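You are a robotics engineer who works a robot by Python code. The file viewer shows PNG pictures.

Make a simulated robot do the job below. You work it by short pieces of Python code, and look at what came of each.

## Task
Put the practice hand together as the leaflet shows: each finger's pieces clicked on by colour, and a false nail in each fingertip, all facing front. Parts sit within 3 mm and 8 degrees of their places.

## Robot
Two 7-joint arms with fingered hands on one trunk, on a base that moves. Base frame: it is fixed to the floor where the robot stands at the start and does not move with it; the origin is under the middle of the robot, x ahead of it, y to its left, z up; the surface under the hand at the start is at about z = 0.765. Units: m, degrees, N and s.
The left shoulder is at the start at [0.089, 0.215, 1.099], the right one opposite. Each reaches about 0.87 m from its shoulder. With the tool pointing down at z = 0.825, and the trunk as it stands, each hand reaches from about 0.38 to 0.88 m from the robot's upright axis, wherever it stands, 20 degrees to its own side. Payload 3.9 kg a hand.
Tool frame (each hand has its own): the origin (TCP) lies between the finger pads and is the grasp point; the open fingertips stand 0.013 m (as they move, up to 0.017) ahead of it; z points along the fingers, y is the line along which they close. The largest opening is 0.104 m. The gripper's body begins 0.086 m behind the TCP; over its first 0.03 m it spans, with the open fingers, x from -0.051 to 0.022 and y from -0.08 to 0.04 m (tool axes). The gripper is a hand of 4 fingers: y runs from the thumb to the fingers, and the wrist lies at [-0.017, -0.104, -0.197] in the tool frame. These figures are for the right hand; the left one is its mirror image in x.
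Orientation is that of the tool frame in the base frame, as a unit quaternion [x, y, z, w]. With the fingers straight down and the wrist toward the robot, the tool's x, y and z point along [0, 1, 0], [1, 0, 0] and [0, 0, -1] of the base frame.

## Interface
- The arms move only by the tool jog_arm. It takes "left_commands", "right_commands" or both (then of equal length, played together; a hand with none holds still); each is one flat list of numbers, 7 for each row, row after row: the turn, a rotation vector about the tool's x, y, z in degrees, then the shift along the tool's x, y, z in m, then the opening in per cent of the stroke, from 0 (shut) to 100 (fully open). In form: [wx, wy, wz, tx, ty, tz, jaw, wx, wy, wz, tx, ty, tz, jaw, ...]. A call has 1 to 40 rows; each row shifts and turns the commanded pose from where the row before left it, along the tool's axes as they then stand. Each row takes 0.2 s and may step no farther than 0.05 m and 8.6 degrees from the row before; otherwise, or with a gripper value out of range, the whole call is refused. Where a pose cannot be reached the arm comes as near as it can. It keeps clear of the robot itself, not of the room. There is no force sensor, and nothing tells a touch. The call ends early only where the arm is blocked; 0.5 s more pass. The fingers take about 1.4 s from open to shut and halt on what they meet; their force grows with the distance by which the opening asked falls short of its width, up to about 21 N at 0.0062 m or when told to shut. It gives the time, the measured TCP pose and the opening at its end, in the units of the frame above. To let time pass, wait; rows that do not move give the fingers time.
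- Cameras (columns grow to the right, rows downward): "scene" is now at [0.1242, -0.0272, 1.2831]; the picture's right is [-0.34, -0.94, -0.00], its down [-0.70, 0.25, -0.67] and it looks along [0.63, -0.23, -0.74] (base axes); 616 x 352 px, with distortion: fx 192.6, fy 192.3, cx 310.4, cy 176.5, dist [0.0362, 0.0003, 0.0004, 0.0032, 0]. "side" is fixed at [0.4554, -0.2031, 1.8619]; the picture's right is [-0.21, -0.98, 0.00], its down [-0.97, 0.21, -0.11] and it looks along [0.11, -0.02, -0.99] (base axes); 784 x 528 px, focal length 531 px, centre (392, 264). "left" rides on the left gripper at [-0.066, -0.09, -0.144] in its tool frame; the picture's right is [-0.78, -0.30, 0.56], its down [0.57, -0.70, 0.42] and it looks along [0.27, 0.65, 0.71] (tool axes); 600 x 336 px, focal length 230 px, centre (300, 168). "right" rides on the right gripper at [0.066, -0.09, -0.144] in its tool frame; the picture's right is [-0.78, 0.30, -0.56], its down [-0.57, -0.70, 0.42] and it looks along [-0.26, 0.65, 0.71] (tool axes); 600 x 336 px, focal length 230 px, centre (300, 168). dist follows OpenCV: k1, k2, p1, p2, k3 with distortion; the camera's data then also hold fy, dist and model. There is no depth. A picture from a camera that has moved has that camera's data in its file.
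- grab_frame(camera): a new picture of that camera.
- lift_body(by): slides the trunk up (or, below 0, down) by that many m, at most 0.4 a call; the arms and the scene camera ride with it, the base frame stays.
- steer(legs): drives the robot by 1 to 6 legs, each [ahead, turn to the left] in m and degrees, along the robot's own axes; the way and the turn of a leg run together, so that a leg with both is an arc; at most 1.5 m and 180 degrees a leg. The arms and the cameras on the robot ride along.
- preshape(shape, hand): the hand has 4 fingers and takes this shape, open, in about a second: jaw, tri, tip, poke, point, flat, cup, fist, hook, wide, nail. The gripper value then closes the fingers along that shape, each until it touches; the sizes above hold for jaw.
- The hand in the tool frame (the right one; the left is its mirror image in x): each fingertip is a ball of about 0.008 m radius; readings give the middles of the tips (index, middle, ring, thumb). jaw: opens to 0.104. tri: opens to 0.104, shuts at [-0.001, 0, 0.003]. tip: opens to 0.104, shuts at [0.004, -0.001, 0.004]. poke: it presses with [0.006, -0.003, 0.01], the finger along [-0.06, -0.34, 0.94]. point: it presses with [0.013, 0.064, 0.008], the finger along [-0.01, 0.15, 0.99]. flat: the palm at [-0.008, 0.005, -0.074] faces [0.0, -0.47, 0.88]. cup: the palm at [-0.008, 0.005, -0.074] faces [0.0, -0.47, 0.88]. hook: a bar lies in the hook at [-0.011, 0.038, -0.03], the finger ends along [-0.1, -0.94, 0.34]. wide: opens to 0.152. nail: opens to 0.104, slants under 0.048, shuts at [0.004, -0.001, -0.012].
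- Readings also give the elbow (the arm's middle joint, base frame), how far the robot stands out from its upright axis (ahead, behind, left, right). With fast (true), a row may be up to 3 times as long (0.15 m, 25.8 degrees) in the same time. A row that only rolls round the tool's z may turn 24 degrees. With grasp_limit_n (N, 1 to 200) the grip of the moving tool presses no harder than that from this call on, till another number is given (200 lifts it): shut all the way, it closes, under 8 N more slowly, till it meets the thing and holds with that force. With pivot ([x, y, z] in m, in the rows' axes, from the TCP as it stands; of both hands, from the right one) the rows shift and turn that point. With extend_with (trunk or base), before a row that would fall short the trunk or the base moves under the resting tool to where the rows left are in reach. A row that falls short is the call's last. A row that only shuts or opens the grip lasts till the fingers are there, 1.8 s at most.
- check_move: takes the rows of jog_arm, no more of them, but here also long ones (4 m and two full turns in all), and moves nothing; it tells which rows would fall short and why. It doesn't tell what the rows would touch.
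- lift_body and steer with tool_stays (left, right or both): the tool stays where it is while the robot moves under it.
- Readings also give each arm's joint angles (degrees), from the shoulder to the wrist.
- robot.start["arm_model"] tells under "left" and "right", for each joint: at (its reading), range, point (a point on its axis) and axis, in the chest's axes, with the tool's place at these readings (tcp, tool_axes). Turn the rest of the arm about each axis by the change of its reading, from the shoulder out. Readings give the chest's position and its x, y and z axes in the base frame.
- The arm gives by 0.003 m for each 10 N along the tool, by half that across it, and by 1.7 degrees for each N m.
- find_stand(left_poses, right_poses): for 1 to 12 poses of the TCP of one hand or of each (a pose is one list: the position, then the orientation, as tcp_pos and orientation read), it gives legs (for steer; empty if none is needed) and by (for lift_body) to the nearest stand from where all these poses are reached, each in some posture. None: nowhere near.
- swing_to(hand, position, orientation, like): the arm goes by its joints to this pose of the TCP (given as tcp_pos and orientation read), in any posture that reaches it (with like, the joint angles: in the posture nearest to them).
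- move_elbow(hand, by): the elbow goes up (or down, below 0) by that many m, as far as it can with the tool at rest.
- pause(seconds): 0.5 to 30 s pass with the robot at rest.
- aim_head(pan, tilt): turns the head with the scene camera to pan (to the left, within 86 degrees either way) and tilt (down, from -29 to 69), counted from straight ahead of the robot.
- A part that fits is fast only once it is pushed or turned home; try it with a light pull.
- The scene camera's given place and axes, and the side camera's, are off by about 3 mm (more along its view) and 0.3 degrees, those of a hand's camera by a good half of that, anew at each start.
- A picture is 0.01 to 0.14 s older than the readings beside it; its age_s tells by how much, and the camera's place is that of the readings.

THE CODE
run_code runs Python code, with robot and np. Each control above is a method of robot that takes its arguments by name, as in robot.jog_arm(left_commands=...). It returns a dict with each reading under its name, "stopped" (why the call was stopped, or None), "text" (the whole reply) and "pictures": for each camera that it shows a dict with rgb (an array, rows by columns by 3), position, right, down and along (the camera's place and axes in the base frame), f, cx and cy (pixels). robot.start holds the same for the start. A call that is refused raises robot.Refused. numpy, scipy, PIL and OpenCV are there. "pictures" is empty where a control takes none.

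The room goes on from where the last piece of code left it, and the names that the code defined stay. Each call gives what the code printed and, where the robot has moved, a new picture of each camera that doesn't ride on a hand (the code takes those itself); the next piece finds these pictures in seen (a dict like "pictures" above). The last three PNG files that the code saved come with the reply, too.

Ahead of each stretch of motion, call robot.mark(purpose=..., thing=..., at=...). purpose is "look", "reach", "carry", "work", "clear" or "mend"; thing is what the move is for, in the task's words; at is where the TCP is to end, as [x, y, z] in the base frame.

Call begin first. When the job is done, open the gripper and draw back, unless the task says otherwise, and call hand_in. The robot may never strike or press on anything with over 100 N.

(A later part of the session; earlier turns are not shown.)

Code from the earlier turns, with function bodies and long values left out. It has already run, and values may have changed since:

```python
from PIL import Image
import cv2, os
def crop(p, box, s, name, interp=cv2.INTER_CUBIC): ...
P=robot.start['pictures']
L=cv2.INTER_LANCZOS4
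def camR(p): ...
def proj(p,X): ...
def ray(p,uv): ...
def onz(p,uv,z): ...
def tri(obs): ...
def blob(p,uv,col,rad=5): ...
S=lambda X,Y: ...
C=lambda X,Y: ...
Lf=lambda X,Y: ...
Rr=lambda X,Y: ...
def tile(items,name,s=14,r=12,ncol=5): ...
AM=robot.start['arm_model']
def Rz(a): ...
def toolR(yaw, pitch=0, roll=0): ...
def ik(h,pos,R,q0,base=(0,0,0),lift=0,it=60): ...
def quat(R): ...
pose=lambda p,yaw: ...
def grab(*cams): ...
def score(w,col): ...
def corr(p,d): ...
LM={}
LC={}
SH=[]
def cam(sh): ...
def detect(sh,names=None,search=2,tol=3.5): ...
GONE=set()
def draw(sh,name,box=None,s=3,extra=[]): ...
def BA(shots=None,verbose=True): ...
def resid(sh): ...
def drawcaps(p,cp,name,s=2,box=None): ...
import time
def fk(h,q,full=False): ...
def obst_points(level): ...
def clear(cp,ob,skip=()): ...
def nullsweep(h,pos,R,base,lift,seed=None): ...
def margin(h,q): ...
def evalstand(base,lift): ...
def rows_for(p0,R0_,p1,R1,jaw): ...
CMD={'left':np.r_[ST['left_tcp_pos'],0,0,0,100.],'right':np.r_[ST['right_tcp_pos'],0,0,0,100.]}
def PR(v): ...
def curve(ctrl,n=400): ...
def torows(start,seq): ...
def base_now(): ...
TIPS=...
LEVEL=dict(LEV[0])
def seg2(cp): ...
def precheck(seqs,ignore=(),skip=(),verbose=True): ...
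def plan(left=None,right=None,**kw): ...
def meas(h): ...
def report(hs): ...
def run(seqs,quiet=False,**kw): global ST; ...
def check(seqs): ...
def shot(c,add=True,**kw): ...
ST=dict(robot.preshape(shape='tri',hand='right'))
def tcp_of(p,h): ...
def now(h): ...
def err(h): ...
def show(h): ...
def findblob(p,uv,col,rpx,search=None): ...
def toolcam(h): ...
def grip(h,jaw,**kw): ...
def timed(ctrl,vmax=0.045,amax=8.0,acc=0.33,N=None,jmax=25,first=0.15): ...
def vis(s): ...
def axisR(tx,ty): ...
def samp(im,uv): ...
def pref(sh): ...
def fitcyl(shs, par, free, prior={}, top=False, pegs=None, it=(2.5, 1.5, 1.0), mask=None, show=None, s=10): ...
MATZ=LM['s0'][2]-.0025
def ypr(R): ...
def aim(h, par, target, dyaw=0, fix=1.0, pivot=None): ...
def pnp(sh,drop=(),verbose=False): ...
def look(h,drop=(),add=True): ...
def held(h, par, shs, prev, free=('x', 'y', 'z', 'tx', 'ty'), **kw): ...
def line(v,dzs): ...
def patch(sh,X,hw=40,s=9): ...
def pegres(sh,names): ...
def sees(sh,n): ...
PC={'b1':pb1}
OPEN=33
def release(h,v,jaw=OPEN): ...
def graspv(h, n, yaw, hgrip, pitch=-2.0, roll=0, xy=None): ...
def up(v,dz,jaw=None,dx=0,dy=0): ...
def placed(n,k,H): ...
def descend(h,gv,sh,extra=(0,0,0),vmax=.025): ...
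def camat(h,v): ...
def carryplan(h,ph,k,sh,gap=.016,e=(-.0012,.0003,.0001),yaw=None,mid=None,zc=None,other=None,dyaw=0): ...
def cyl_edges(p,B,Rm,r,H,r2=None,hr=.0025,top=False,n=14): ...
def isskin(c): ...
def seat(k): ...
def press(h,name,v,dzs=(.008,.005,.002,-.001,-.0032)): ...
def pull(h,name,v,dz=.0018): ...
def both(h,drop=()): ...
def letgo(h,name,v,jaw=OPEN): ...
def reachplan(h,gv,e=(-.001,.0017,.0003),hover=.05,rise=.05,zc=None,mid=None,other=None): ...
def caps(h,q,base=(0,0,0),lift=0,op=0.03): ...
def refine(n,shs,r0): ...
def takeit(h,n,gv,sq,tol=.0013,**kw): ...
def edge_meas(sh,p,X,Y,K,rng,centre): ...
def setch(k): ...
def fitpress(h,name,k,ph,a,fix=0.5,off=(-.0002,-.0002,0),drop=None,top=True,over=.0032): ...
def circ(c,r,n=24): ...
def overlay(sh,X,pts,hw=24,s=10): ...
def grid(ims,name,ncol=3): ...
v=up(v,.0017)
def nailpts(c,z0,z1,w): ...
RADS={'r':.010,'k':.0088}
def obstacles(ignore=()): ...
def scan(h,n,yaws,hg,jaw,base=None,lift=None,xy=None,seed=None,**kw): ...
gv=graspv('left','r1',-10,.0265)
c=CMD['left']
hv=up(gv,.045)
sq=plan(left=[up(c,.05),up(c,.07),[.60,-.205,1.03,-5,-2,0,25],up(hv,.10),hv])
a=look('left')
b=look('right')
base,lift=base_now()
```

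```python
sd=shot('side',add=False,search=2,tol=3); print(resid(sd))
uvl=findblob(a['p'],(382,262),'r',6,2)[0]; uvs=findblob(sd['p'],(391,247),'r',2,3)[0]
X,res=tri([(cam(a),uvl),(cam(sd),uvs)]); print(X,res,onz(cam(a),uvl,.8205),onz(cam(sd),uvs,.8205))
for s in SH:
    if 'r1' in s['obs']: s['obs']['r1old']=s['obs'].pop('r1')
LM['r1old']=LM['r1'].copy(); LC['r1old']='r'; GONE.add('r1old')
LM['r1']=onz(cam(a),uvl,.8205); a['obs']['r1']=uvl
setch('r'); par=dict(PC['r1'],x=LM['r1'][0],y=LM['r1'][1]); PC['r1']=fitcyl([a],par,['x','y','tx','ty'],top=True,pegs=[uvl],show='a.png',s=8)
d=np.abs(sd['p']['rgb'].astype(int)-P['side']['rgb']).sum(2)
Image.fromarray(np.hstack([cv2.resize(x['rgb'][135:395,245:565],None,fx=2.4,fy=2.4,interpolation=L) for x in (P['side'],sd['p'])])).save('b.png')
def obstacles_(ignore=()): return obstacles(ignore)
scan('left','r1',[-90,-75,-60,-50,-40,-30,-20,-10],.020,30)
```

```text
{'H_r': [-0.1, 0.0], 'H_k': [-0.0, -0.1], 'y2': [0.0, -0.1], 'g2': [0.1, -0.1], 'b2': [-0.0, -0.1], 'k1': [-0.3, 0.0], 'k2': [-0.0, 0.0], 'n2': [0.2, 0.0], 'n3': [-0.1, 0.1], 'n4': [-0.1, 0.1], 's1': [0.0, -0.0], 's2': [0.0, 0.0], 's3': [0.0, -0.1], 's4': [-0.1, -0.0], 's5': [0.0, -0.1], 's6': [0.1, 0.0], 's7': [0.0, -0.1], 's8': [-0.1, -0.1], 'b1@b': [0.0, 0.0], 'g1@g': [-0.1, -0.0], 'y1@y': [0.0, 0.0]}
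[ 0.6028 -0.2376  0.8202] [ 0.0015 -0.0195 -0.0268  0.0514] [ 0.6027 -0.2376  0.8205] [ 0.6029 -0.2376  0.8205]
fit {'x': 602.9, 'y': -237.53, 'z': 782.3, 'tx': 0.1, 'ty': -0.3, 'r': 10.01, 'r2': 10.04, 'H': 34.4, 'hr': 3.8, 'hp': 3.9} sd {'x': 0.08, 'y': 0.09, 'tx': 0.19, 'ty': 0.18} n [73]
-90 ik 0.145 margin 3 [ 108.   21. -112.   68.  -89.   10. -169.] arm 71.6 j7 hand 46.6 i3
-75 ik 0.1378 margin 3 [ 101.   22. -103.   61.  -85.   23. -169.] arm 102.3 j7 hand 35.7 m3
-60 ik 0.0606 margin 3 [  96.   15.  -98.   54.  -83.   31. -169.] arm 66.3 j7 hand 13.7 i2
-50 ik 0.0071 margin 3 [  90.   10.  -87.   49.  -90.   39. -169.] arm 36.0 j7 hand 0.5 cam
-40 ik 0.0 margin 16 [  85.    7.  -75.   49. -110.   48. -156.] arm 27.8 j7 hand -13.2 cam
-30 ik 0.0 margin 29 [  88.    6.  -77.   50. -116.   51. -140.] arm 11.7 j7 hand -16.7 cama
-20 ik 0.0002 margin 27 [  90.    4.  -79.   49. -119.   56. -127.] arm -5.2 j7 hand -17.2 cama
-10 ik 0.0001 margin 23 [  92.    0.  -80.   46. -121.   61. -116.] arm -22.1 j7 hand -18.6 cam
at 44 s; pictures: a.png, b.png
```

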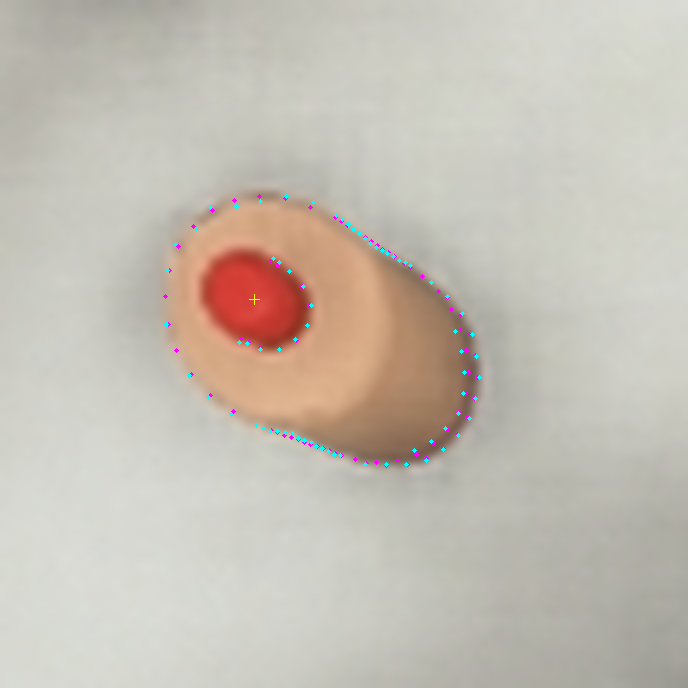

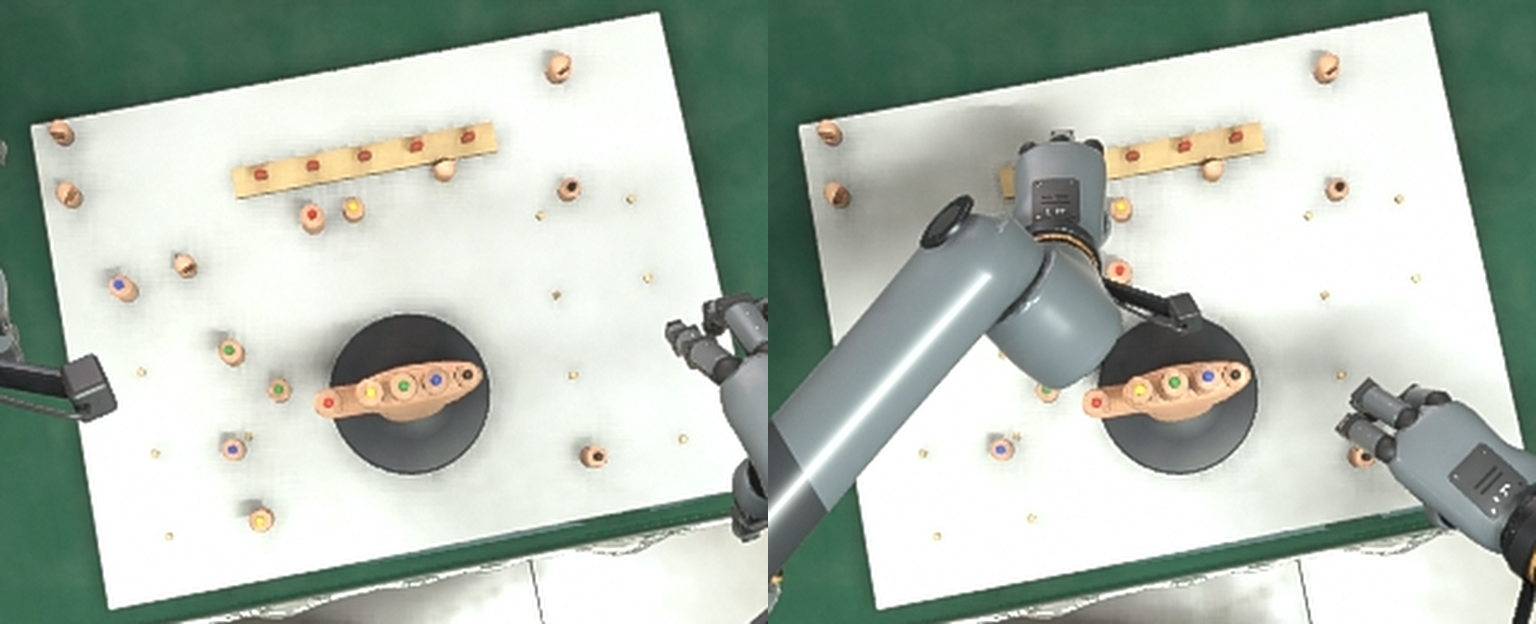

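```python
def best_posture(h,g,base,lift,ob,seed,op=.03,frm=None):
    q=np.array(seed,float); frm=np.array(frm if frm is not None else [g[0],g[1],g[2],0,0,0,30],float)
    rg=np.array(AM[h]['range'])
    for t in np.linspace(0,1,9):
        v_=frm+(g-frm)*t; q,e=ik(h,*PR(v_),q,base,lift)
        qs=nullsweep(h,*PR(v_),base,lift,q)
        if qs: q=max(qs,key=lambda x:min(margin(h,x),30)-0.02*np.abs(x-q).sum())
    if not qs: return None
    out=[]
    for x in qs:
        cp=caps(h,x,base,lift,op); out.append((min(margin(h,x),clear(cp[:4],ob)[0]*1e3),margin(h,x),clear(cp[:4],ob)[0]*1e3,clear(cp[4:],ob),x))
    return max(out,key=lambda o:o[0])
ob=obstacles(['r1']); qL=ST['left_joint angles']; qR=ST['right_joint angles']
for base in [(0,0,0),(0,0,-20),(0.05,-0.02,-25),(0.1,0,0),(0.1,-0.02,-20),(0.12,-0.05,-40)]:
    for lift in (0,.1):
        s=''
        for yaw in (-65,-75,-90):
            o=best_posture('left',graspv('left','r1',yaw,.02),base,lift,ob,qL)
            s+=f' | {yaw}: '+('X' if o is None else f'm{o[1]:.0f} arm{o[2]:.0f} hand{o[3][0]*1e3:.0f}{o[3][1]} {o[4].round().astype(int).tolist()}')
        print(base,lift,s)
for yaw in (80,90,100,110):
    o=best_posture('right',graspv('right','r1',yaw,.02),(0,0,0),0,ob,qR,frm=CMD['right']); print('right',yaw,o)
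```

```text
(0, 0, 0) 0  | -65: X | -75: X | -90: X
(0, 0, 0) 0.1  | -65: X | -75: X | -90: X
(0, 0, -20) 0  | -65: X | -75: X | -90: X
(0, 0, -20) 0.1  | -65: X | -75: X | -90: m4 arm84 hand24r1 [102, 16, -137, 54, -160, -31, -80]
(0.05, -0.02, -25) 0  | -65: m7 arm59 hand16m2 [86, 57, -95, 91, -92, 32, -165] | -75: X | -90: X
(0.05, -0.02, -25) 0.1  | -65: m13 arm59 hand16m2 [89, 46, -114, 83, -91, 14, -159] | -75: X | -90: m8 arm87 hand24r1 [108, 28, -139, 77, -150, -20, -92]
(0.1, 0, 0) 0  | -65: X | -75: X | -90: X
(0.1, 0, 0) 0.1  | -65: X | -75: X | -90: X
(0.1, -0.02, -20) 0  | -65: m21 arm59 hand16m2 [107, 46, -117, 95, -88, 19, -151] | -75: X | -90: X
(0.1, -0.02, -20) 0.1  | -65: m32 arm59 hand16m2 [95, 38, -115, 88, -108, 16, -135] | -75: X | -90: m12 arm87 hand24r1 [111, 23, -135, 82, -147, -14, -93]
(0.12, -0.05, -40) 0  | -65: m23 arm59 hand16m2 [104, 85, -118, 121, -115, 28, -132] | -75: m13 arm71 hand21m2 [112, 82, -132, 117, -94, 16, -159] | -90: X
(0.12, -0.05, -40) 0.1  | -65: m29 arm59 hand16m2 [46, 77, -68, 115, -130, 36, -140] | -75: m33 arm71 hand21m2 [82, 77, -110, 111, -123, 17, -139] | -90: m9 arm87 hand24r1 [107, 62, -138, 109, -153, -1, -103]
right 80 None
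right 90 (np.float64(42.20426726274343), np.float64(42.20426726274343), np.float64(43.11214217693802), (np.float64(0.030793043316515296), 'cam'), array([ 57.6381,  63.6951, -54.0794,  81.0332, 118.0743, -72.7957, -68.8692]))
right 100 (np.float64(36.9877819514296), np.float64(36.9877819514296), np.float64(51.9973269270075), (np.float64(0.03225247598976396), 'r2'), array([ 67.3658,  61.9471, -66.4622,  73.7443, 127.0122, -76.645 , -81.5147]))
right 110 (np.float64(30.530634512752584), np.float64(30.530634512752584), np.float64(56.12326770747245), (np.float64(0.029147204651722193), 'i3'), array([ 74.8108,  58.1748, -76.5062,  66.237 , 133.4694, -81.827 , -93.231 ]))
at 44 s; pictures: none, as the robot has not moved
```

```python
def obst_points(level):
    o=[]
    for k in 'rygbk':
        c=LM['H_'+k]; s=c[2]-.0039; top=s+level[k]; rr=RADS.get(k,.0091)
        if level[k]>0: o+=[[c[0],c[1],z,rr] for z in np.arange(top-rr+.002,s,-.004)]
        if not level.get(k+'tip'): o+=[[c[0],c[1],top+.005,.004]]
        o+=[[c[0],c[1],z,rr+.0015] for z in (s-.009,s-.014)]
        o+=[[c[0]+dx,c[1]+(.006 if k=='k' else -.003 if k=='y' else 0),z,.015] for z in np.arange(s-.022,.86 if k in'rk' else .81,-.008) for dx in (-.004,.004)] if k!='r' else [[c[0],c[1]-(s-z)*.5,z,.012] for z in np.arange(s-.015,.85,-.006)]
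    return np.array(o)
ob=obstacles(['r1']); ob=ob[~((np.hypot(ob[:,0]-LM['H_r'][0],ob[:,1]-LM['H_r'][1])<.001)&(ob[:,2]>.9))]
base,lift=base_now()
def posat(h,c,yaw,pitch=-2,roll=0,jaw=OPEN):
    R=toolR(yaw,pitch,roll); m=1 if h=='left' else -1
    return np.r_[np.array(c)-R@np.array([.0007*m,.0018,.0035]),yaw,pitch,roll,jaw]
for h,seed,yaws,rolls in (('right',qR,(-20,0,15,30,45,60,75,90),(0,-10)),('left',qL,(-10,0,10,20),(0,-8))):
  for roll in rolls:
    for yaw in yaws:
        g=posat(h,seat('r')+[0,0,.0265],yaw,roll=roll); q=np.array(seed,float)
        for t in np.linspace(.15,1,7): q,e=ik(h,*PR(CMD[h]+(g-CMD[h])*t),q,base,lift)
        cs_=[clear(caps(h,q,base,lift,op)[4:],ob) for op in (.013,.026)]
        print(h,roll,yaw,round(e,4),round(margin(h,q)),[(round(c[0]*1e3,1),c[1]) for c in cs_], (toolR(yaw,0,roll)@[0,0,-1]).round(2))
```

```text
right 0 -20 0.0001 4 [(np.float64(-16.8), 'r2'), (np.float64(-16.8), 'r2')] [0. 0. 1.]
right 0 0 0.0001 4 [(np.float64(-17.7), 'r2'), (np.float64(-17.7), 'r2')] [0. 0. 1.]
right 0 15 0.0001 6 [(np.float64(-15.0), 'r2'), (np.float64(-15.0), 'r2')] [0. 0. 1.]
right 0 30 0.0 6 [(np.float64(-7.3), 'r2'), (np.float64(-7.3), 'r2')] [0. 0. 1.]
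right 0 45 0.0 11 [(np.float64(0.5), 'r2'), (np.float64(0.5), 'r2')] [0. 0. 1.]
right 0 60 0.0 16 [(np.float64(-5.0), 'th1'), (np.float64(-4.0), 'th1')] [0. 0. 1.]
right 0 75 0.0 23 [(np.float64(-12.8), 'th1'), (np.float64(-12.3), 'th1')] [0. 0. 1.]
right 0 90 0.0 20 [(np.float64(-20.7), 'th1'), (np.float64(-19.0), 'th1')] [0. 0. 1.]
right -10 -20 0.0001 5 [(np.float64(-12.7), 'r2'), (np.float64(-12.7), 'r2')] [0.06 0.16 0.98]
right -10 0 0.0001 4 [(np.float64(-8.8), 'r2'), (np.float64(-8.8), 'r2')] [0.   0.17 0.98]
right -10 15 0.0001 4 [(np.float64(-7.9), 'r2'), (np.float64(-7.9), 'r2')] [-0.04  0.17  0.98]
right -10 30 0.0001 7 [(np.float64(-5.2), 'r2'), (np.float64(-5.2), 'r2')] [-0.09  0.15  0.98]
right -10 45 0.0 5 [(np.float64(-0.2), 'r2'), (np.float64(-0.2), 'r2')] [-0.12  0.12  0.98]
right -10 60 0.0 10 [(np.float64(-1.3), 'th1'), (np.float64(-2.2), 'th2')] [-0.15  0.09  0.98]
right -10 75 0.0 15 [(np.float64(-8.9), 'th1'), (np.float64(-8.7), 'th1')] [-0.17  0.04  0.98]
right -10 90 0.0 22 [(np.float64(-16.2), 'th1'), (np.float64(-16.8), 'th1')] [-0.17  0.    0.98]
left 0 -10 0.0 35 [(np.float64(4.0), 'i3'), (np.float64(5.4), 'i3')] [0. 0. 1.]
left 0 0 0.0 29 [(np.float64(6.1), 'i3'), (np.float64(8.7), 'i3')] [0. 0. 1.]
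left 0 10 0.0 24 [(np.float64(8.4), 'i3'), (np.float64(12.0), 'i3')] [0. 0. 1.]
left 0 20 0.0 18 [(np.float64(9.6), 'th2'), (np.float64(10.1), 'th2')] [0. 0. 1.]
left -8 -10 0.0 41 [(np.float64(4.4), 'i3'), (np.float64(6.1), 'i3')] [0.02 0.14 0.99]
left -8 0 0.0 34 [(np.float64(6.7), 'i3'), (np.float64(9.3), 'i3')] [0.   0.14 0.99]
left -8 10 0.0 28 [(np.float64(9.0), 'i3'), (np.float64(12.6), 'i3')] [-0.02  0.14  0.99]
left -8 20 0.0 22 [(np.float64(9.8), 'th2'), (np.float64(10.3), 'th2')] [-0.05  0.13  0.99]
at 44 s; pictures: none, as the robot has not moved
```

```python
LEV={0:dict(r=0,y=0,g=0,b=0,k=0),1:dict(r=.0344,y=.0385,g=.0453,b=.0425,k=.032),2:dict(r=.0344,y=.06,g=.074,b=.068,k=.05),3:dict(r=.06,y=.082,g=.096,b=.09,k=.072),4:dict(r=.08,y=.10,g=.115,b=.11,k=.09)}
OBL={k:obst_points(v_) for k,v_ in LEV.items()}
TASK=[('r1','left',(.603,-.2376,.806),(-65,-70),1),('pLr','left',(.496,-.197,.925),(0,10),0),('k1R','right',(.412,-.402,.80),(0,30,-30),1),('pRk','right',(.494,-.30,.96),(-10,0,10),0),('k2R','right',(.636,-.434,.795),(0,30),1),
('b2','left',(.479,-.1115,.798),(-30,0,20),1),('g2','left',(.519,-.158,.798),(-50,-30),2),('y2','left',(.657,-.25,.80),(-30,-10),2),
('tk','left',(.639,-.096,.795),(22,),2),('tb','left',(.774,-.014,.795),(-32,),2),('tg','left',(.719,-.01,.795),(38,),2),('tr','left',(.74,-.444,.795),(15,),2),
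('n0','left',(.701,-.179,.81),(0,),3),('n2','left',(.699,-.269,.81),(0,),4),('n4','left',(.697,-.359,.81),(0,),4),('pLk','left',(.494,-.30,1.0),(0,),0),('pLg','left',(.495,-.253,1.08),(0,),0)]
def score_task(t,base,lift):
    n,h,p,yaws,lv=t; best=-99
    for yaw in yaws:
        qs=nullsweep(h,p,toolR(yaw),base,lift,[90,45,-110,90,-105,20,-135] if n=='r1' else None)
        for q in qs[::2]:
            if (q[5]<8)==(h=='left'): continue
            c=clear(caps(h,q,base,lift)[:4],OBL[lv])[0] if lv else 1; best=max(best,min(margin(h,q),c*1e3))
    return best
t0_=time.time(); res=[]
for bx,by in [(.08,-.03),(.11,-.02),(.11,-.05),(.09,-.08),(.14,-.04),(.13,-.08)]:
    for hd in (-22,-31,-40):
        sc=np.array([[score_task(t,(bx,by,hd),l) for t in TASK] for l in (.03,.12,.2)])
        res.append((sc.max(0).min(),(bx,by,hd),sc))
print(time.time()-t0_,[t[0] for t in TASK])
for m,bs,sc in sorted(res,key=lambda x:-x[0])[:6]: print(round(m),bs); print(sc.round().astype(int))
```

```text
19.98948311805725 ['r1', 'pLr', 'k1R', 'pRk', 'k2R', 'b2', 'g2', 'y2', 'tk', 'tb', 'tg', 'tr', 'n0', 'n2', 'n4', 'pLk', 'pLg']
11 (0.13, -0.08, -31)
[[ 28  13   8   4  50   9 -99  33  21  19  29  27  33  40  41  29  26]
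 [ 34  17  17  12  58  17  11  26  28  38  36 -99  32  35  39  30  21]
 [ 30  23  30  17  59  24   5  19  26  36  32 -99  26  33  35  33  21]]
11 (0.14, -0.04, -40)
[[ 25  14  14  10  62   9 -99  30  18  30  25  32  30  39  38  28  25]
 [ 32  17  23  14  55  18  11  24  26  39  33 -99  32  36  39  30  22]
 [ 26  24  35  20  50  23   8  19  27  30  32 -99  25  33  35  31  21]]
11 (0.11, -0.05, -40)
[[ 27  13  18  15  56   8   3  33  20  18  29  28  33  39  40  28  24]
 [ 35  16  27  19  49  17  11  26  28  38  37 -99  32  36  39  30  21]
 [ 28  23  37  26  43  26   4  19  27  39  33 -99  26  34  35  32  20]]
9 (0.09, -0.08, -40)
[[ 23   9  19  17  51   4   4  32  19   3  32  35  33  41  41  26  21]
 [ 35  12  28  23  46  13  13  26  27   9  36  17  31  37  38  25  17]
 [ 32  18  38  29  37  21   9  16  24   6  32 -99  24  35  33  27  16]]
7 (0.13, -0.08, -40)
[[ 22   7  13  11  59   3 -99  26  13  14  24  37  26  39  38  24  20]
 [ 29  11  22  15  53  13   7  22  22  40  32  32  28  37  36  23  15]
 [ 28  16  33  24  47  22   3  13  22  32  29 -99  21  32  32  26  14]]
-99 (0.08, -0.03, -22)
[[ 14  32  13   8  59  25  23  37  37  13  38 -99  42  44  32  34  29]
 [ 21  34  22  13  68  30  22  37  35  17  37 -99  35  43  18  39  34]
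 [ 25  38  34  19  59  33  14  34  32  11  34 -99  32  36 -99  41  38]]
at 44 s; pictures: none, as the robot has not moved
```

```python
# dry run of the arm postures along the arc
q={h:np.array(ST[h+'_joint angles'],float) for h in AM}; ob=obstacles()
for t in np.linspace(0,1,11)[1:]:
    th=np.radians(-39*t); Rr_=.121/np.radians(-39); bs=(Rr_*np.sin(th),Rr_*(1-np.cos(th)),np.degrees(th)); s=''
    for h in AM:
        q[h],e=ik(h,*PR(up(CMD[h],.1)),q[h],bs,.1); s+=f' {h} {e:.4f} m{margin(h,q[h]):.0f} c{clear(caps(h,q[h],bs,.1),ob)[0]*1e3:.0f}'
    if t>.45: print(np.round(bs,3),s)
print(q)
robot.mark(purpose='reach',thing='red thumb piece (stand nearer to reach it from the side)',at=[float(x) for x in up(CMD['left'],.1)[:3]])
ST=dict(robot.lift_body(by=0.1)); print(ST['stopped'],ST['left_tcp_pos'],ST['right_tcp_pos'],ST['chest position'])
ST=dict(robot.steer(legs=[[0.121,-39]],tool_stays='both')); print(ST['text'])
```

```text
[  0.059  -0.01  -19.5  ]  left 0.0000 m43 c100 right 0.0000 m8 c106
[  0.071  -0.015 -23.4  ]  left 0.0000 m42 c100 right 0.0000 m8 c106
[  0.082  -0.02  -27.3  ]  left 0.0000 m40 c100 right 0.0000 m8 c106
[  0.092  -0.026 -31.2  ]  left 0.0000 m39 c100 right 0.0000 m8 c106
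[  0.102  -0.032 -35.1  ]  left 0.0000 m33 c100 right 0.0000 m8 c106
[  0.112  -0.04  -39.   ]  left 0.0000 m27 c100 right 0.0000 m9 c106
{'left': array([  86.3408,   77.278 ,  -84.86  ,  116.9302, -121.1095,   77.755 ,  -86.3971]), 'right': array([ 22.9402,  50.5899, -10.9957, 135.285 ,  83.3996, -73.3817, -10.9167])}
None [0.6551, -0.2171, 0.9576] [0.4215, -0.3949, 1.0285] [0.0004, 0.0, 1.1738]
clock: 52.3
left_tcp_pos: [0.6539, -0.2187, 0.9571]
left_orientation: [0.767, 0.641, 0.011, 0.016]
left_width: 0.0229
left_shape: tri
left_fingertips: [[-0.0088, 0.0205, 0.0037], [0.0105, 0.02, 0.0039], [0.0302, -0.0069, -0.054], [0.0001, -0.0212, 0.003]]
left_joint angles: [84.2, 77.6, -82.4, 117.5, -121.7, 78.6, -86.6]
left_elbow: [0.5969, 0.1431, 1.2478]
right_tcp_pos: [0.4183, -0.3971, 1.0303]
right_orientation: [0.482, 0.867, 0.112, 0.063]
right_width: 0.0341
right_shape: tri
right_fingertips: [[0.0093, 0.0249, 0.0039], [-0.0111, 0.0246, 0.0046], [-0.0294, -0.0078, -0.0547], [0.0, -0.0254, 0.003]]
right_joint angles: [23.0, 50.3, -11.1, 135.2, 83.2, -73.8, -11.1]
right_elbow: [-0.007, -0.4989, 1.0156]
trunk travel left (down, up): [-0.627, 0.313]
robot x, y, heading: [0.113, -0.0428, -39.2]
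stands out: [0.582, 0.241, 0.522, 0.51]
chest position: [0.1111, -0.0401, 1.173]
chest axes: [[0.774, -0.6332, -0.0003], [0.6332, 0.774, -0.0001], [0.0003, -0.0001, 1.0]]
head pan, tilt: [-20.0, 48.0]
at 52 s; pictures: scene, side
```

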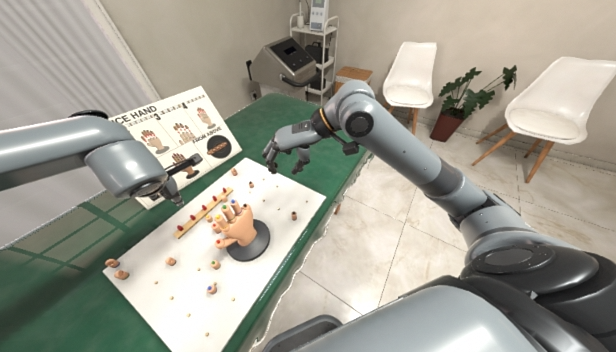

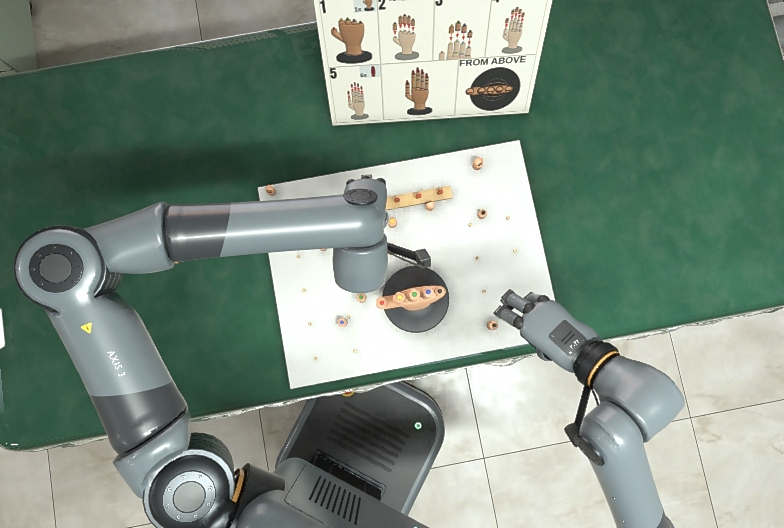

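```python
for h in AM: CMD[h][2]+=.1
a=look('left'); b=look('right'); print(pegres(a,['r1','y2']))
for h,s in (('left',a),('right',b)):
    CMD[h][:3]=s['t']; CMD[h][3:6]=ypr(s['R']); print(CMD[h])
print(base_now())
scan('left','r1',[-80,-75,-70,-65,-60],.020,30)
gv=graspv('left','r1',-70,.020); gv[6]=31
c=CMD['left']; hv=up(gv,.05)
sq=plan(left=[[.615,-.232,.95,-60,-2,0,28],up(hv,.05),hv])
precheck(sq); check(sq); print(precheck({'left':np.vstack([sq['left'],timed([hv,gv])])},ignore=['r1'])); print(sq['left'][:,:4])
```

```text
left 9 marks left tcp [ 0.6519 -0.2184  0.9582] d [-0.04 -0.06  0.02] [-0.5  0.3 -0. ] vision-cmd [-2.9 -1.5  0.9] [-0.15 -0.01 -0.23]
right 19 marks right tcp [ 0.4188 -0.3961  1.0288] d [0.15 0.11 0.03] [-0.2  0.1  1.6] vision-cmd [-1.2 -1.1 -1.2] [-0.13 -0.02 -0.11]
{'r1': [-0.04, -0.03], 'y2': [-0.04, 0.03]}
[  0.6519  -0.2184   0.9582 -10.2287  -2.0333  -0.143   23.    ]
[  0.4188  -0.3961   1.0288  31.8927 -14.9528  -0.1211  32.    ]
((0.1111, -0.0401, np.float64(-39.286181838327636)), 0.09970000000000012)
-80 ik 0.0001 margin 4 [  78.   75. -107.  105. -100.   14. -168.] arm 79.6 j7 hand 22.1 r1
-75 ik 0.0001 margin 22 [  76.   75. -102.  108. -115.   19. -150.] arm 74.2 j7 hand 21.6 m2
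-70 ik 0.0 margin 34 [  74.   75.  -99.  110. -125.   24. -137.] arm 68.7 j7 hand 18.7 m2
-65 ik 0.0001 margin 32 [  73.   75.  -96.  112. -132.   29. -126.] arm 63.0 j7 hand 15.9 m2
-60 ik 0.0001 margin 28 [  72.   75.  -94.  114. -136.   34. -118.] arm 56.7 j7 hand 13.3 m2
rows 12 clear {'left': (np.float64(0.0272), 'i3', 11)} arms (np.float64(0.114), 'cam', 0) ikerr {'left': np.float64(0.0001)} {'left': [72.0, 81.0, -91.0, 114.0, -114.0, 29.0, -147.0]}
['every row is in reach']
rows 16 clear {'left': (np.float64(0.0187), 'm2', 15)} arms (np.float64(0.114), 'cam', 0) ikerr {'left': np.float64(0.0001)} {'left': [67.0, 76.0, -91.0, 110.0, -123.0, 26.0, -142.0]}
({'left': (np.float64(0.0187), 'm2', 15)}, (np.float64(0.114), 'cam', 0), {'left': np.float64(0.00011067348689568917)})
[[  0.651   -0.2187   0.958  -11.3736]
 [  0.6483  -0.2197   0.9573 -15.0373]
 [  0.6437  -0.2214   0.9561 -21.22  ]
 [  0.6379  -0.2235   0.9542 -28.8528]
 [  0.6321  -0.2256   0.9519 -36.4857]
 [  0.6262  -0.2278   0.9488 -44.1185]
 [  0.6202  -0.23     0.9448 -51.7514]
 [  0.6138  -0.2322   0.9384 -59.3843]
 [  0.6056  -0.2348   0.9173 -66.8838]
 [  0.602   -0.2359   0.8828 -69.5661]
 [  0.6014  -0.236    0.8622 -69.9785]
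 [  0.6014  -0.2361   0.8557 -70.    ]]
at 52 s; pictures: scene, side
```

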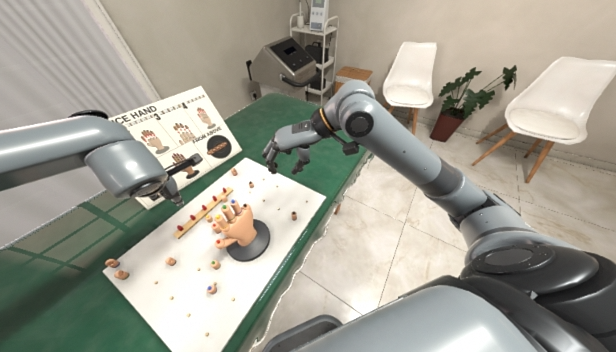

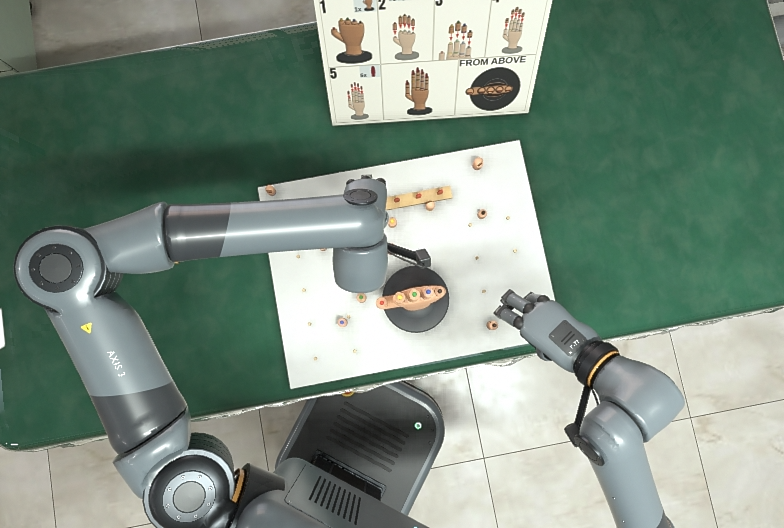

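```python
sq=plan(left=[[.615,-.232,.95,-60,-2,0,28],up(hv,.05),hv],right=[[.42,-.395,.925,32,-12,0,32]])
precheck(sq); check(sq)
robot.mark(purpose='reach',thing='red thumb piece',at=[float(x) for x in gv[:3]])
run(sq); a=look('left'); b=look('right'); print(pegres(a,['r1','y2']))
draw(a,'a.png',None,2);
```

```text
rows 12 clear {'left': (np.float64(0.0272), 'i3', 11), 'right': (np.float64(0.0656), 'i2', 11)} arms (np.float64(0.113), 'cam', 0) ikerr {'left': np.float64(0.0001), 'right': np.float64(0.0001)} {'left': [72.0, 81.0, -91.0, 114.0, -114.0, 29.0, -147.0], 'right': [15.0, 48.0, -21.0, 132.0, 73.0, -67.0, -19.0]}
['every row is in reach']
t 55.2 chest [0.1121, -0.0395, 1.1731]
left cmd [0.6014, -0.2361, 0.8557, -70.0, -2.0, 0.0, 31.0] meas-cmd mm [ 2.3  1.6 -0.4] deg [-0.04  0.35  0.39] w 0.0309 q [72.1, 81.3, -90.6, 113.6, -114.0, 28.8, -147.4]
   tips [[-0.0093, 0.0246, 0.0038], [0.0111, 0.0245, 0.0038], [0.0302, -0.0069, -0.054], [0.0001, -0.0244, 0.0029]]
right cmd [0.42, -0.395, 0.925, 32.0, -12.0, 0.0, 32.0] meas-cmd mm [-1.5 -0.6  1. ] deg [0.1  0.29 0.05] w 0.0341 q [15.4, 48.9, -21.1, 131.9, 73.2, -66.9, -18.5]
   tips [[0.0093, 0.0249, 0.0039], [-0.0111, 0.0246, 0.0046], [-0.0294, -0.0078, -0.0547], [0.0, -0.0254, 0.003]]
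left 7 marks left tcp [ 0.6027 -0.2346  0.8552] d [-0.1   0.   -0.02] [-0.9  2.4 -0.8] vision-cmd [ 1.3  1.5 -0.5] [-0.05  0.32  0.3 ]
right 12 marks right tcp [ 0.4197 -0.3946  0.9255] d [ 0.04 -0.06 -0.01] [-0.3  0.7  1. ] vision-cmd [-0.3  0.4  0.5] [0.12 0.34 0.08]
{'r1': [0.04, -0.16]}
at 55 s; pictures: scene, side, a.png
```

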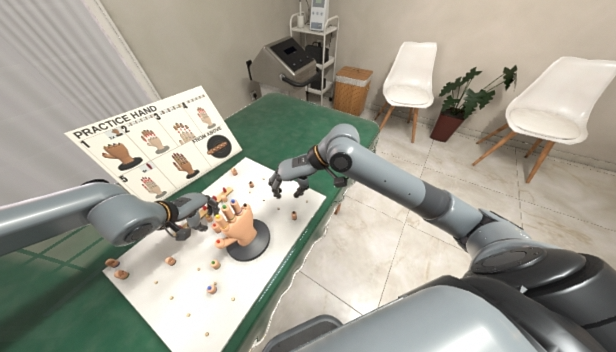

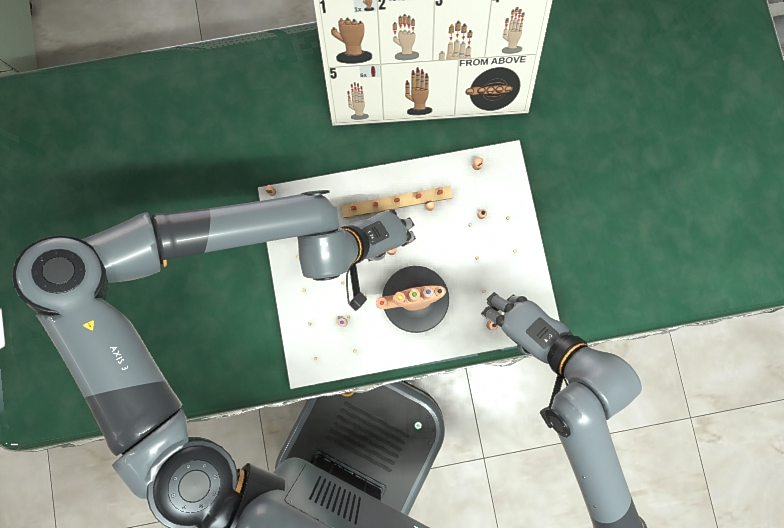

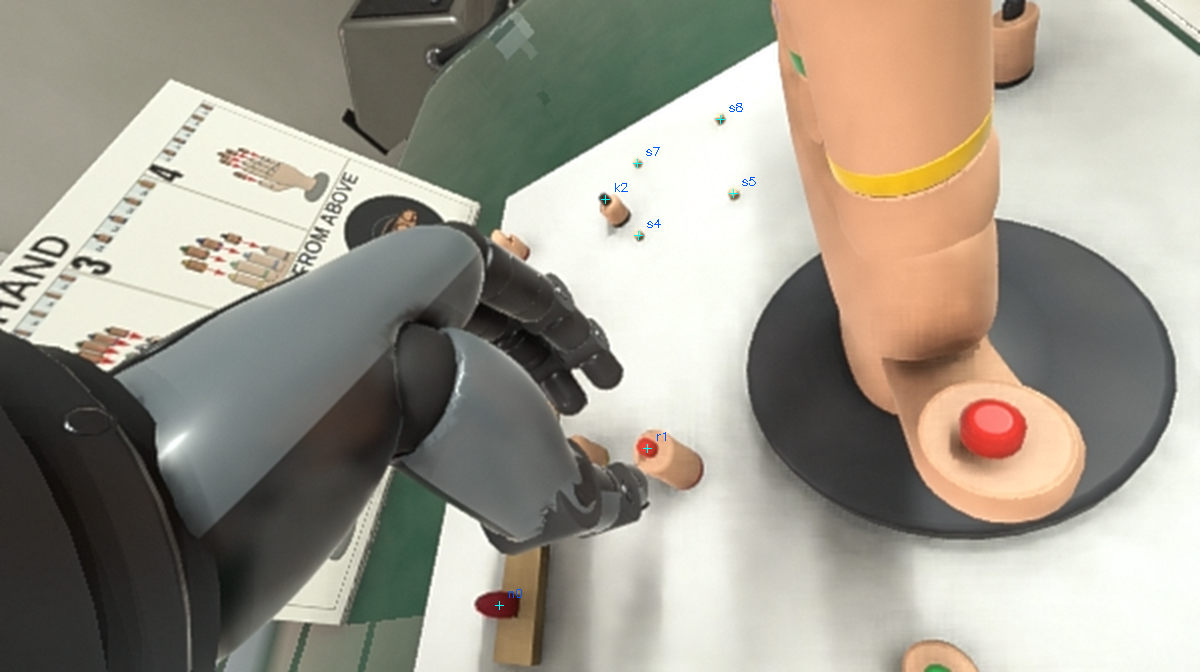

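```python
sq=descend('left',gv,a); precheck(sq,ignore=['r1'])
a=takeit('left','r1',gv,sq); setch('r')
ph=fitcyl([a],dict(PC['r1'],r=.01,r2=.01),['x','y','tx','ty'],top=True,it=(2,1.5,1),show='a.png',s=8); ph['tcp']=a['t']
sq,v=carryplan('left',ph,'r',a,gap=.0135,e=(.001,.0005,0),dyaw=78,mid=[.55,-.165],zc=.985)
w=precheck(sq); check(sq); print(sq['left'][:,:4])
```

```text
rows 5 clear {'left': (np.float64(0.0206), 'm2', 4)} arms (np.float64(0.161), 'i1', 0) ikerr {'left': np.float64(0.0001)} {'left': [67.0, 76.0, -91.0, 110.0, -124.0, 27.0, -141.0]}
left 6 marks left tcp [ 0.6002 -0.2373  0.806 ] d [-0.06  0.03 -0.06] [-0.6  0.9 -0.6] vision-cmd [ 0.1  0.2 -0.3] [-0.1   0.24  0.37]
off mm [-1.2 -1.3  0.3]
t 58.1 chest [0.1121, -0.0394, 1.1731]
left cmd [0.6001, -0.2375, 0.8063, -70.0, -2.0, 0.0, 0.0] meas-cmd mm [ 1.2 -1.1 -0.3] deg [-0.02  0.24  0.39] w 0.0104 q [66.7, 75.9, -90.2, 109.8, -123.5, 26.9, -141.1]
   tips [[-0.0075, 0.0122, 0.0046], [0.011, 0.0136, 0.0042], [0.0306, -0.007, -0.0587], [0.0006, -0.0148, 0.0021]]
left 7 marks left tcp [ 0.6002 -0.2374  0.8059] d [-0.04  0.02 -0.08] [-0.6  0.9 -0.4] vision-cmd [ 0.2  0.1 -0.4] [-0.11  0.23  0.39]
fit {'x': 603.24, 'y': -237.25, 'z': 782.3, 'tx': 2.4, 'ty': -0.5, 'r': 10.0, 'r2': 10.0, 'H': 34.4, 'hr': 3.8, 'hp': 3.9} sd {'x': 0.12, 'y': 0.18, 'tx': 0.38, 'ty': 0.34} n [43]
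rows 16 clear {'left': (np.float64(0.0071), 'i3', 15)} arms (np.float64(0.093), 'cam', 15) ikerr {'left': np.float64(0.0003)} {'left': [86.0, 57.0, -83.0, 129.0, -116.0, 107.0, -45.0]}
['every row is in reach']
[[  0.6001  -0.2375   0.8127 -70.    ]
 [  0.6001  -0.2375   0.8333 -70.    ]
 [  0.6001  -0.2375   0.868  -70.    ]
 [  0.5991  -0.2361   0.9108 -69.2241]
 [  0.5898  -0.2227   0.9402 -61.9962]
 [  0.58    -0.2085   0.9546 -54.3735]
 [  0.5702  -0.1948   0.9645 -46.7509]
 [  0.5602  -0.1847   0.9721 -39.1282]
 [  0.5501  -0.1788   0.9775 -31.5055]
 [  0.5397  -0.1769   0.9806 -23.8828]
 [  0.5292  -0.1792   0.9815 -16.2601]
 [  0.5185  -0.1854   0.9802  -8.6375]
 [  0.5077  -0.1923   0.9748  -1.0148]
 [  0.499   -0.1979   0.9624   5.1596]
 [  0.4952  -0.2004   0.9438   7.8609]
 [  0.495   -0.2005   0.9374   8.    ]]
at 58 s; pictures: scene, side, a.png
```

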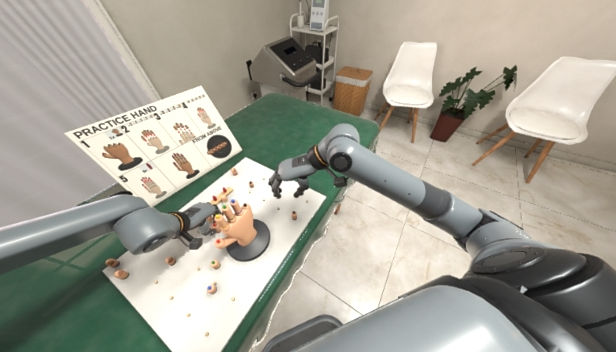

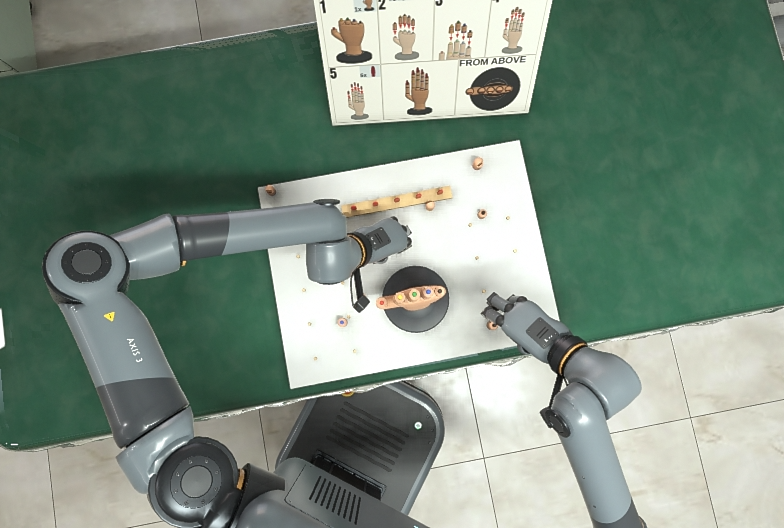

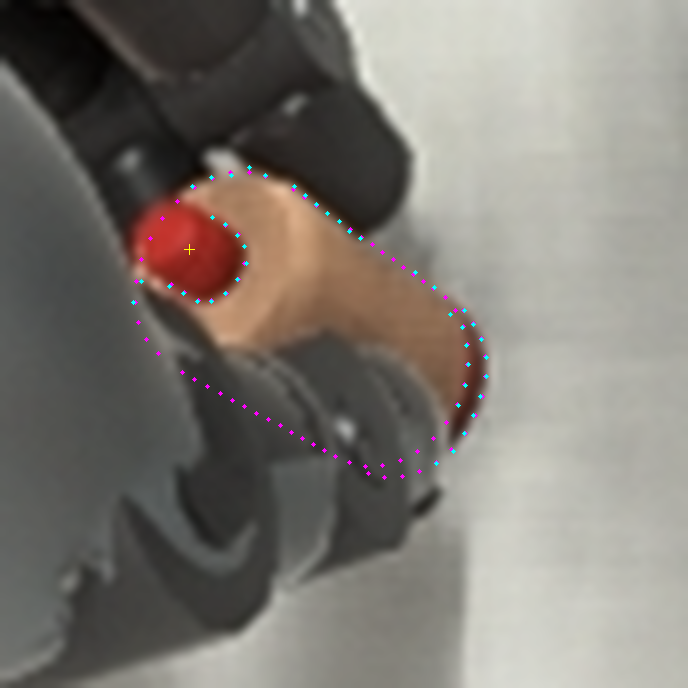

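```python
def carryplan(h,ph,k,sh,gap=.0135,e=(0,0,0),mid=None,zc=None,other=None,dyaw=0,fix=0,lift0=.05):
    tgt=seat(k)+[0,0,gap]
    v=aim(h,ph,tgt,dyaw=dyaw,fix=fix); v[:3]+=(sh['t']-CMD[h][:3])-np.array(e)
    c=CMD[h]; zc=zc or v[2]+.05
    m=(c+v)/2 if mid is None else np.r_[mid,0,(c[3:]+v[3:])/2]; m[2]=zc
    ctrl=[up(c,lift0),up(c,max(zc-c[2]-.05,lift0+.01)),m,up(v,zc-v[2]-.008),v]
    return plan(**{h:ctrl},**(other or {})),v
sq,v=carryplan('left',ph,'r',a,gap=.0135,e=(.0005,-.001,0),dyaw=70,mid=[.55,-.165],zc=.985,fix=.7)
w=precheck(sq); check(sq); print(v)
robot.mark(purpose='carry',thing='red thumb piece',at=[float(v[0]),float(v[1]),float(v[2]-.0135)])
run(sq); ap=a
a=look('left',['H_r']); b=look('right',['H_r']); print(pegres(b,['H_r','b1@b','g1@g']))
ph=held('left',ph,[a,b],ap,top=True,show='a.png',s=8); print(seat('r'))
c=seat('r'); pts_=[(circ(c,.0035,16),(255,0,255)),(circ(c+[0,0,.008],.0022,12),(0,0,255)),(circ(c,.0095),(0,255,255))]
ims=[]
for s in [SH[11],SH[16],SH[17],SH[-4],b,a]:
    z=(camR(cam(s))@(c-s['p']['position']))[2]; hw=int(np.clip(.02*230/z,12,120)); ims.append(overlay(s,c,pts_,hw,max(2,round(200/hw))))
grid(ims,'b.png',3)
```

```text
rows 15 clear {'left': (np.float64(0.0065), 'i3', 14)} arms (np.float64(0.109), 'cam', 14) ikerr {'left': np.float64(0.0063)} {'left': [81.0, 59.0, -78.0, 134.0, -123.0, 107.0, -52.0]}
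['every row is in reach']
[ 0.4945 -0.1985  0.9374 -0.0114 -3.4842 -0.8773  0.    ]
t 61.6 chest [0.1128, -0.0392, 1.1739]
left cmd [0.4945, -0.1985, 0.9374, -0.0114, -3.4842, -0.8773, 0.0] meas-cmd mm [ 0.7  0.2 -1.8] deg [-0.18 -0.    0.06] w 0.01 q [88.5, 59.7, -86.1, 133.6, -120.2, 102.1, -48.6]
   tips [[-0.0075, 0.0122, 0.0046], [0.011, 0.0136, 0.0042], [0.0298, -0.005, -0.0654], [0.0006, -0.0138, 0.0022]]
left 15 marks left tcp [ 0.4949 -0.1981  0.9371] d [ 0.05  0.05 -0.08] [ 0.1 -1.1  0.9] vision-cmd [ 0.4  0.4 -0.3] [-0.31 -0.07  0.02]
right 13 marks right tcp [ 0.42   -0.3948  0.9266] d [0.07 0.07 0.  ] [ 0.4 -0.3  0.8] vision-cmd [-0.   0.2  1.6] [0.05 0.21 0.11]
{'b1@b': [0.2, -0.01], 'g1@g': [0.14, -0.43]}
pred [ 496.4 -195.6  913.5] [0.3 0.6]
fit {'x': 495.72, 'y': -195.58, 'z': 913.23, 'tx': -0.1, 'ty': 2.2, 'r': 10.0, 'r2': 10.0, 'H': 34.4, 'hr': 3.8, 'hp': 3.9} sd {'x': 0.19, 'y': 0.13, 'z': 0.16, 'tx': 0.31, 'ty': 0.42} n [51, 57]
[ 0.4965 -0.197   0.9003]
at 62 s; pictures: scene, side, a.png, b.png
```

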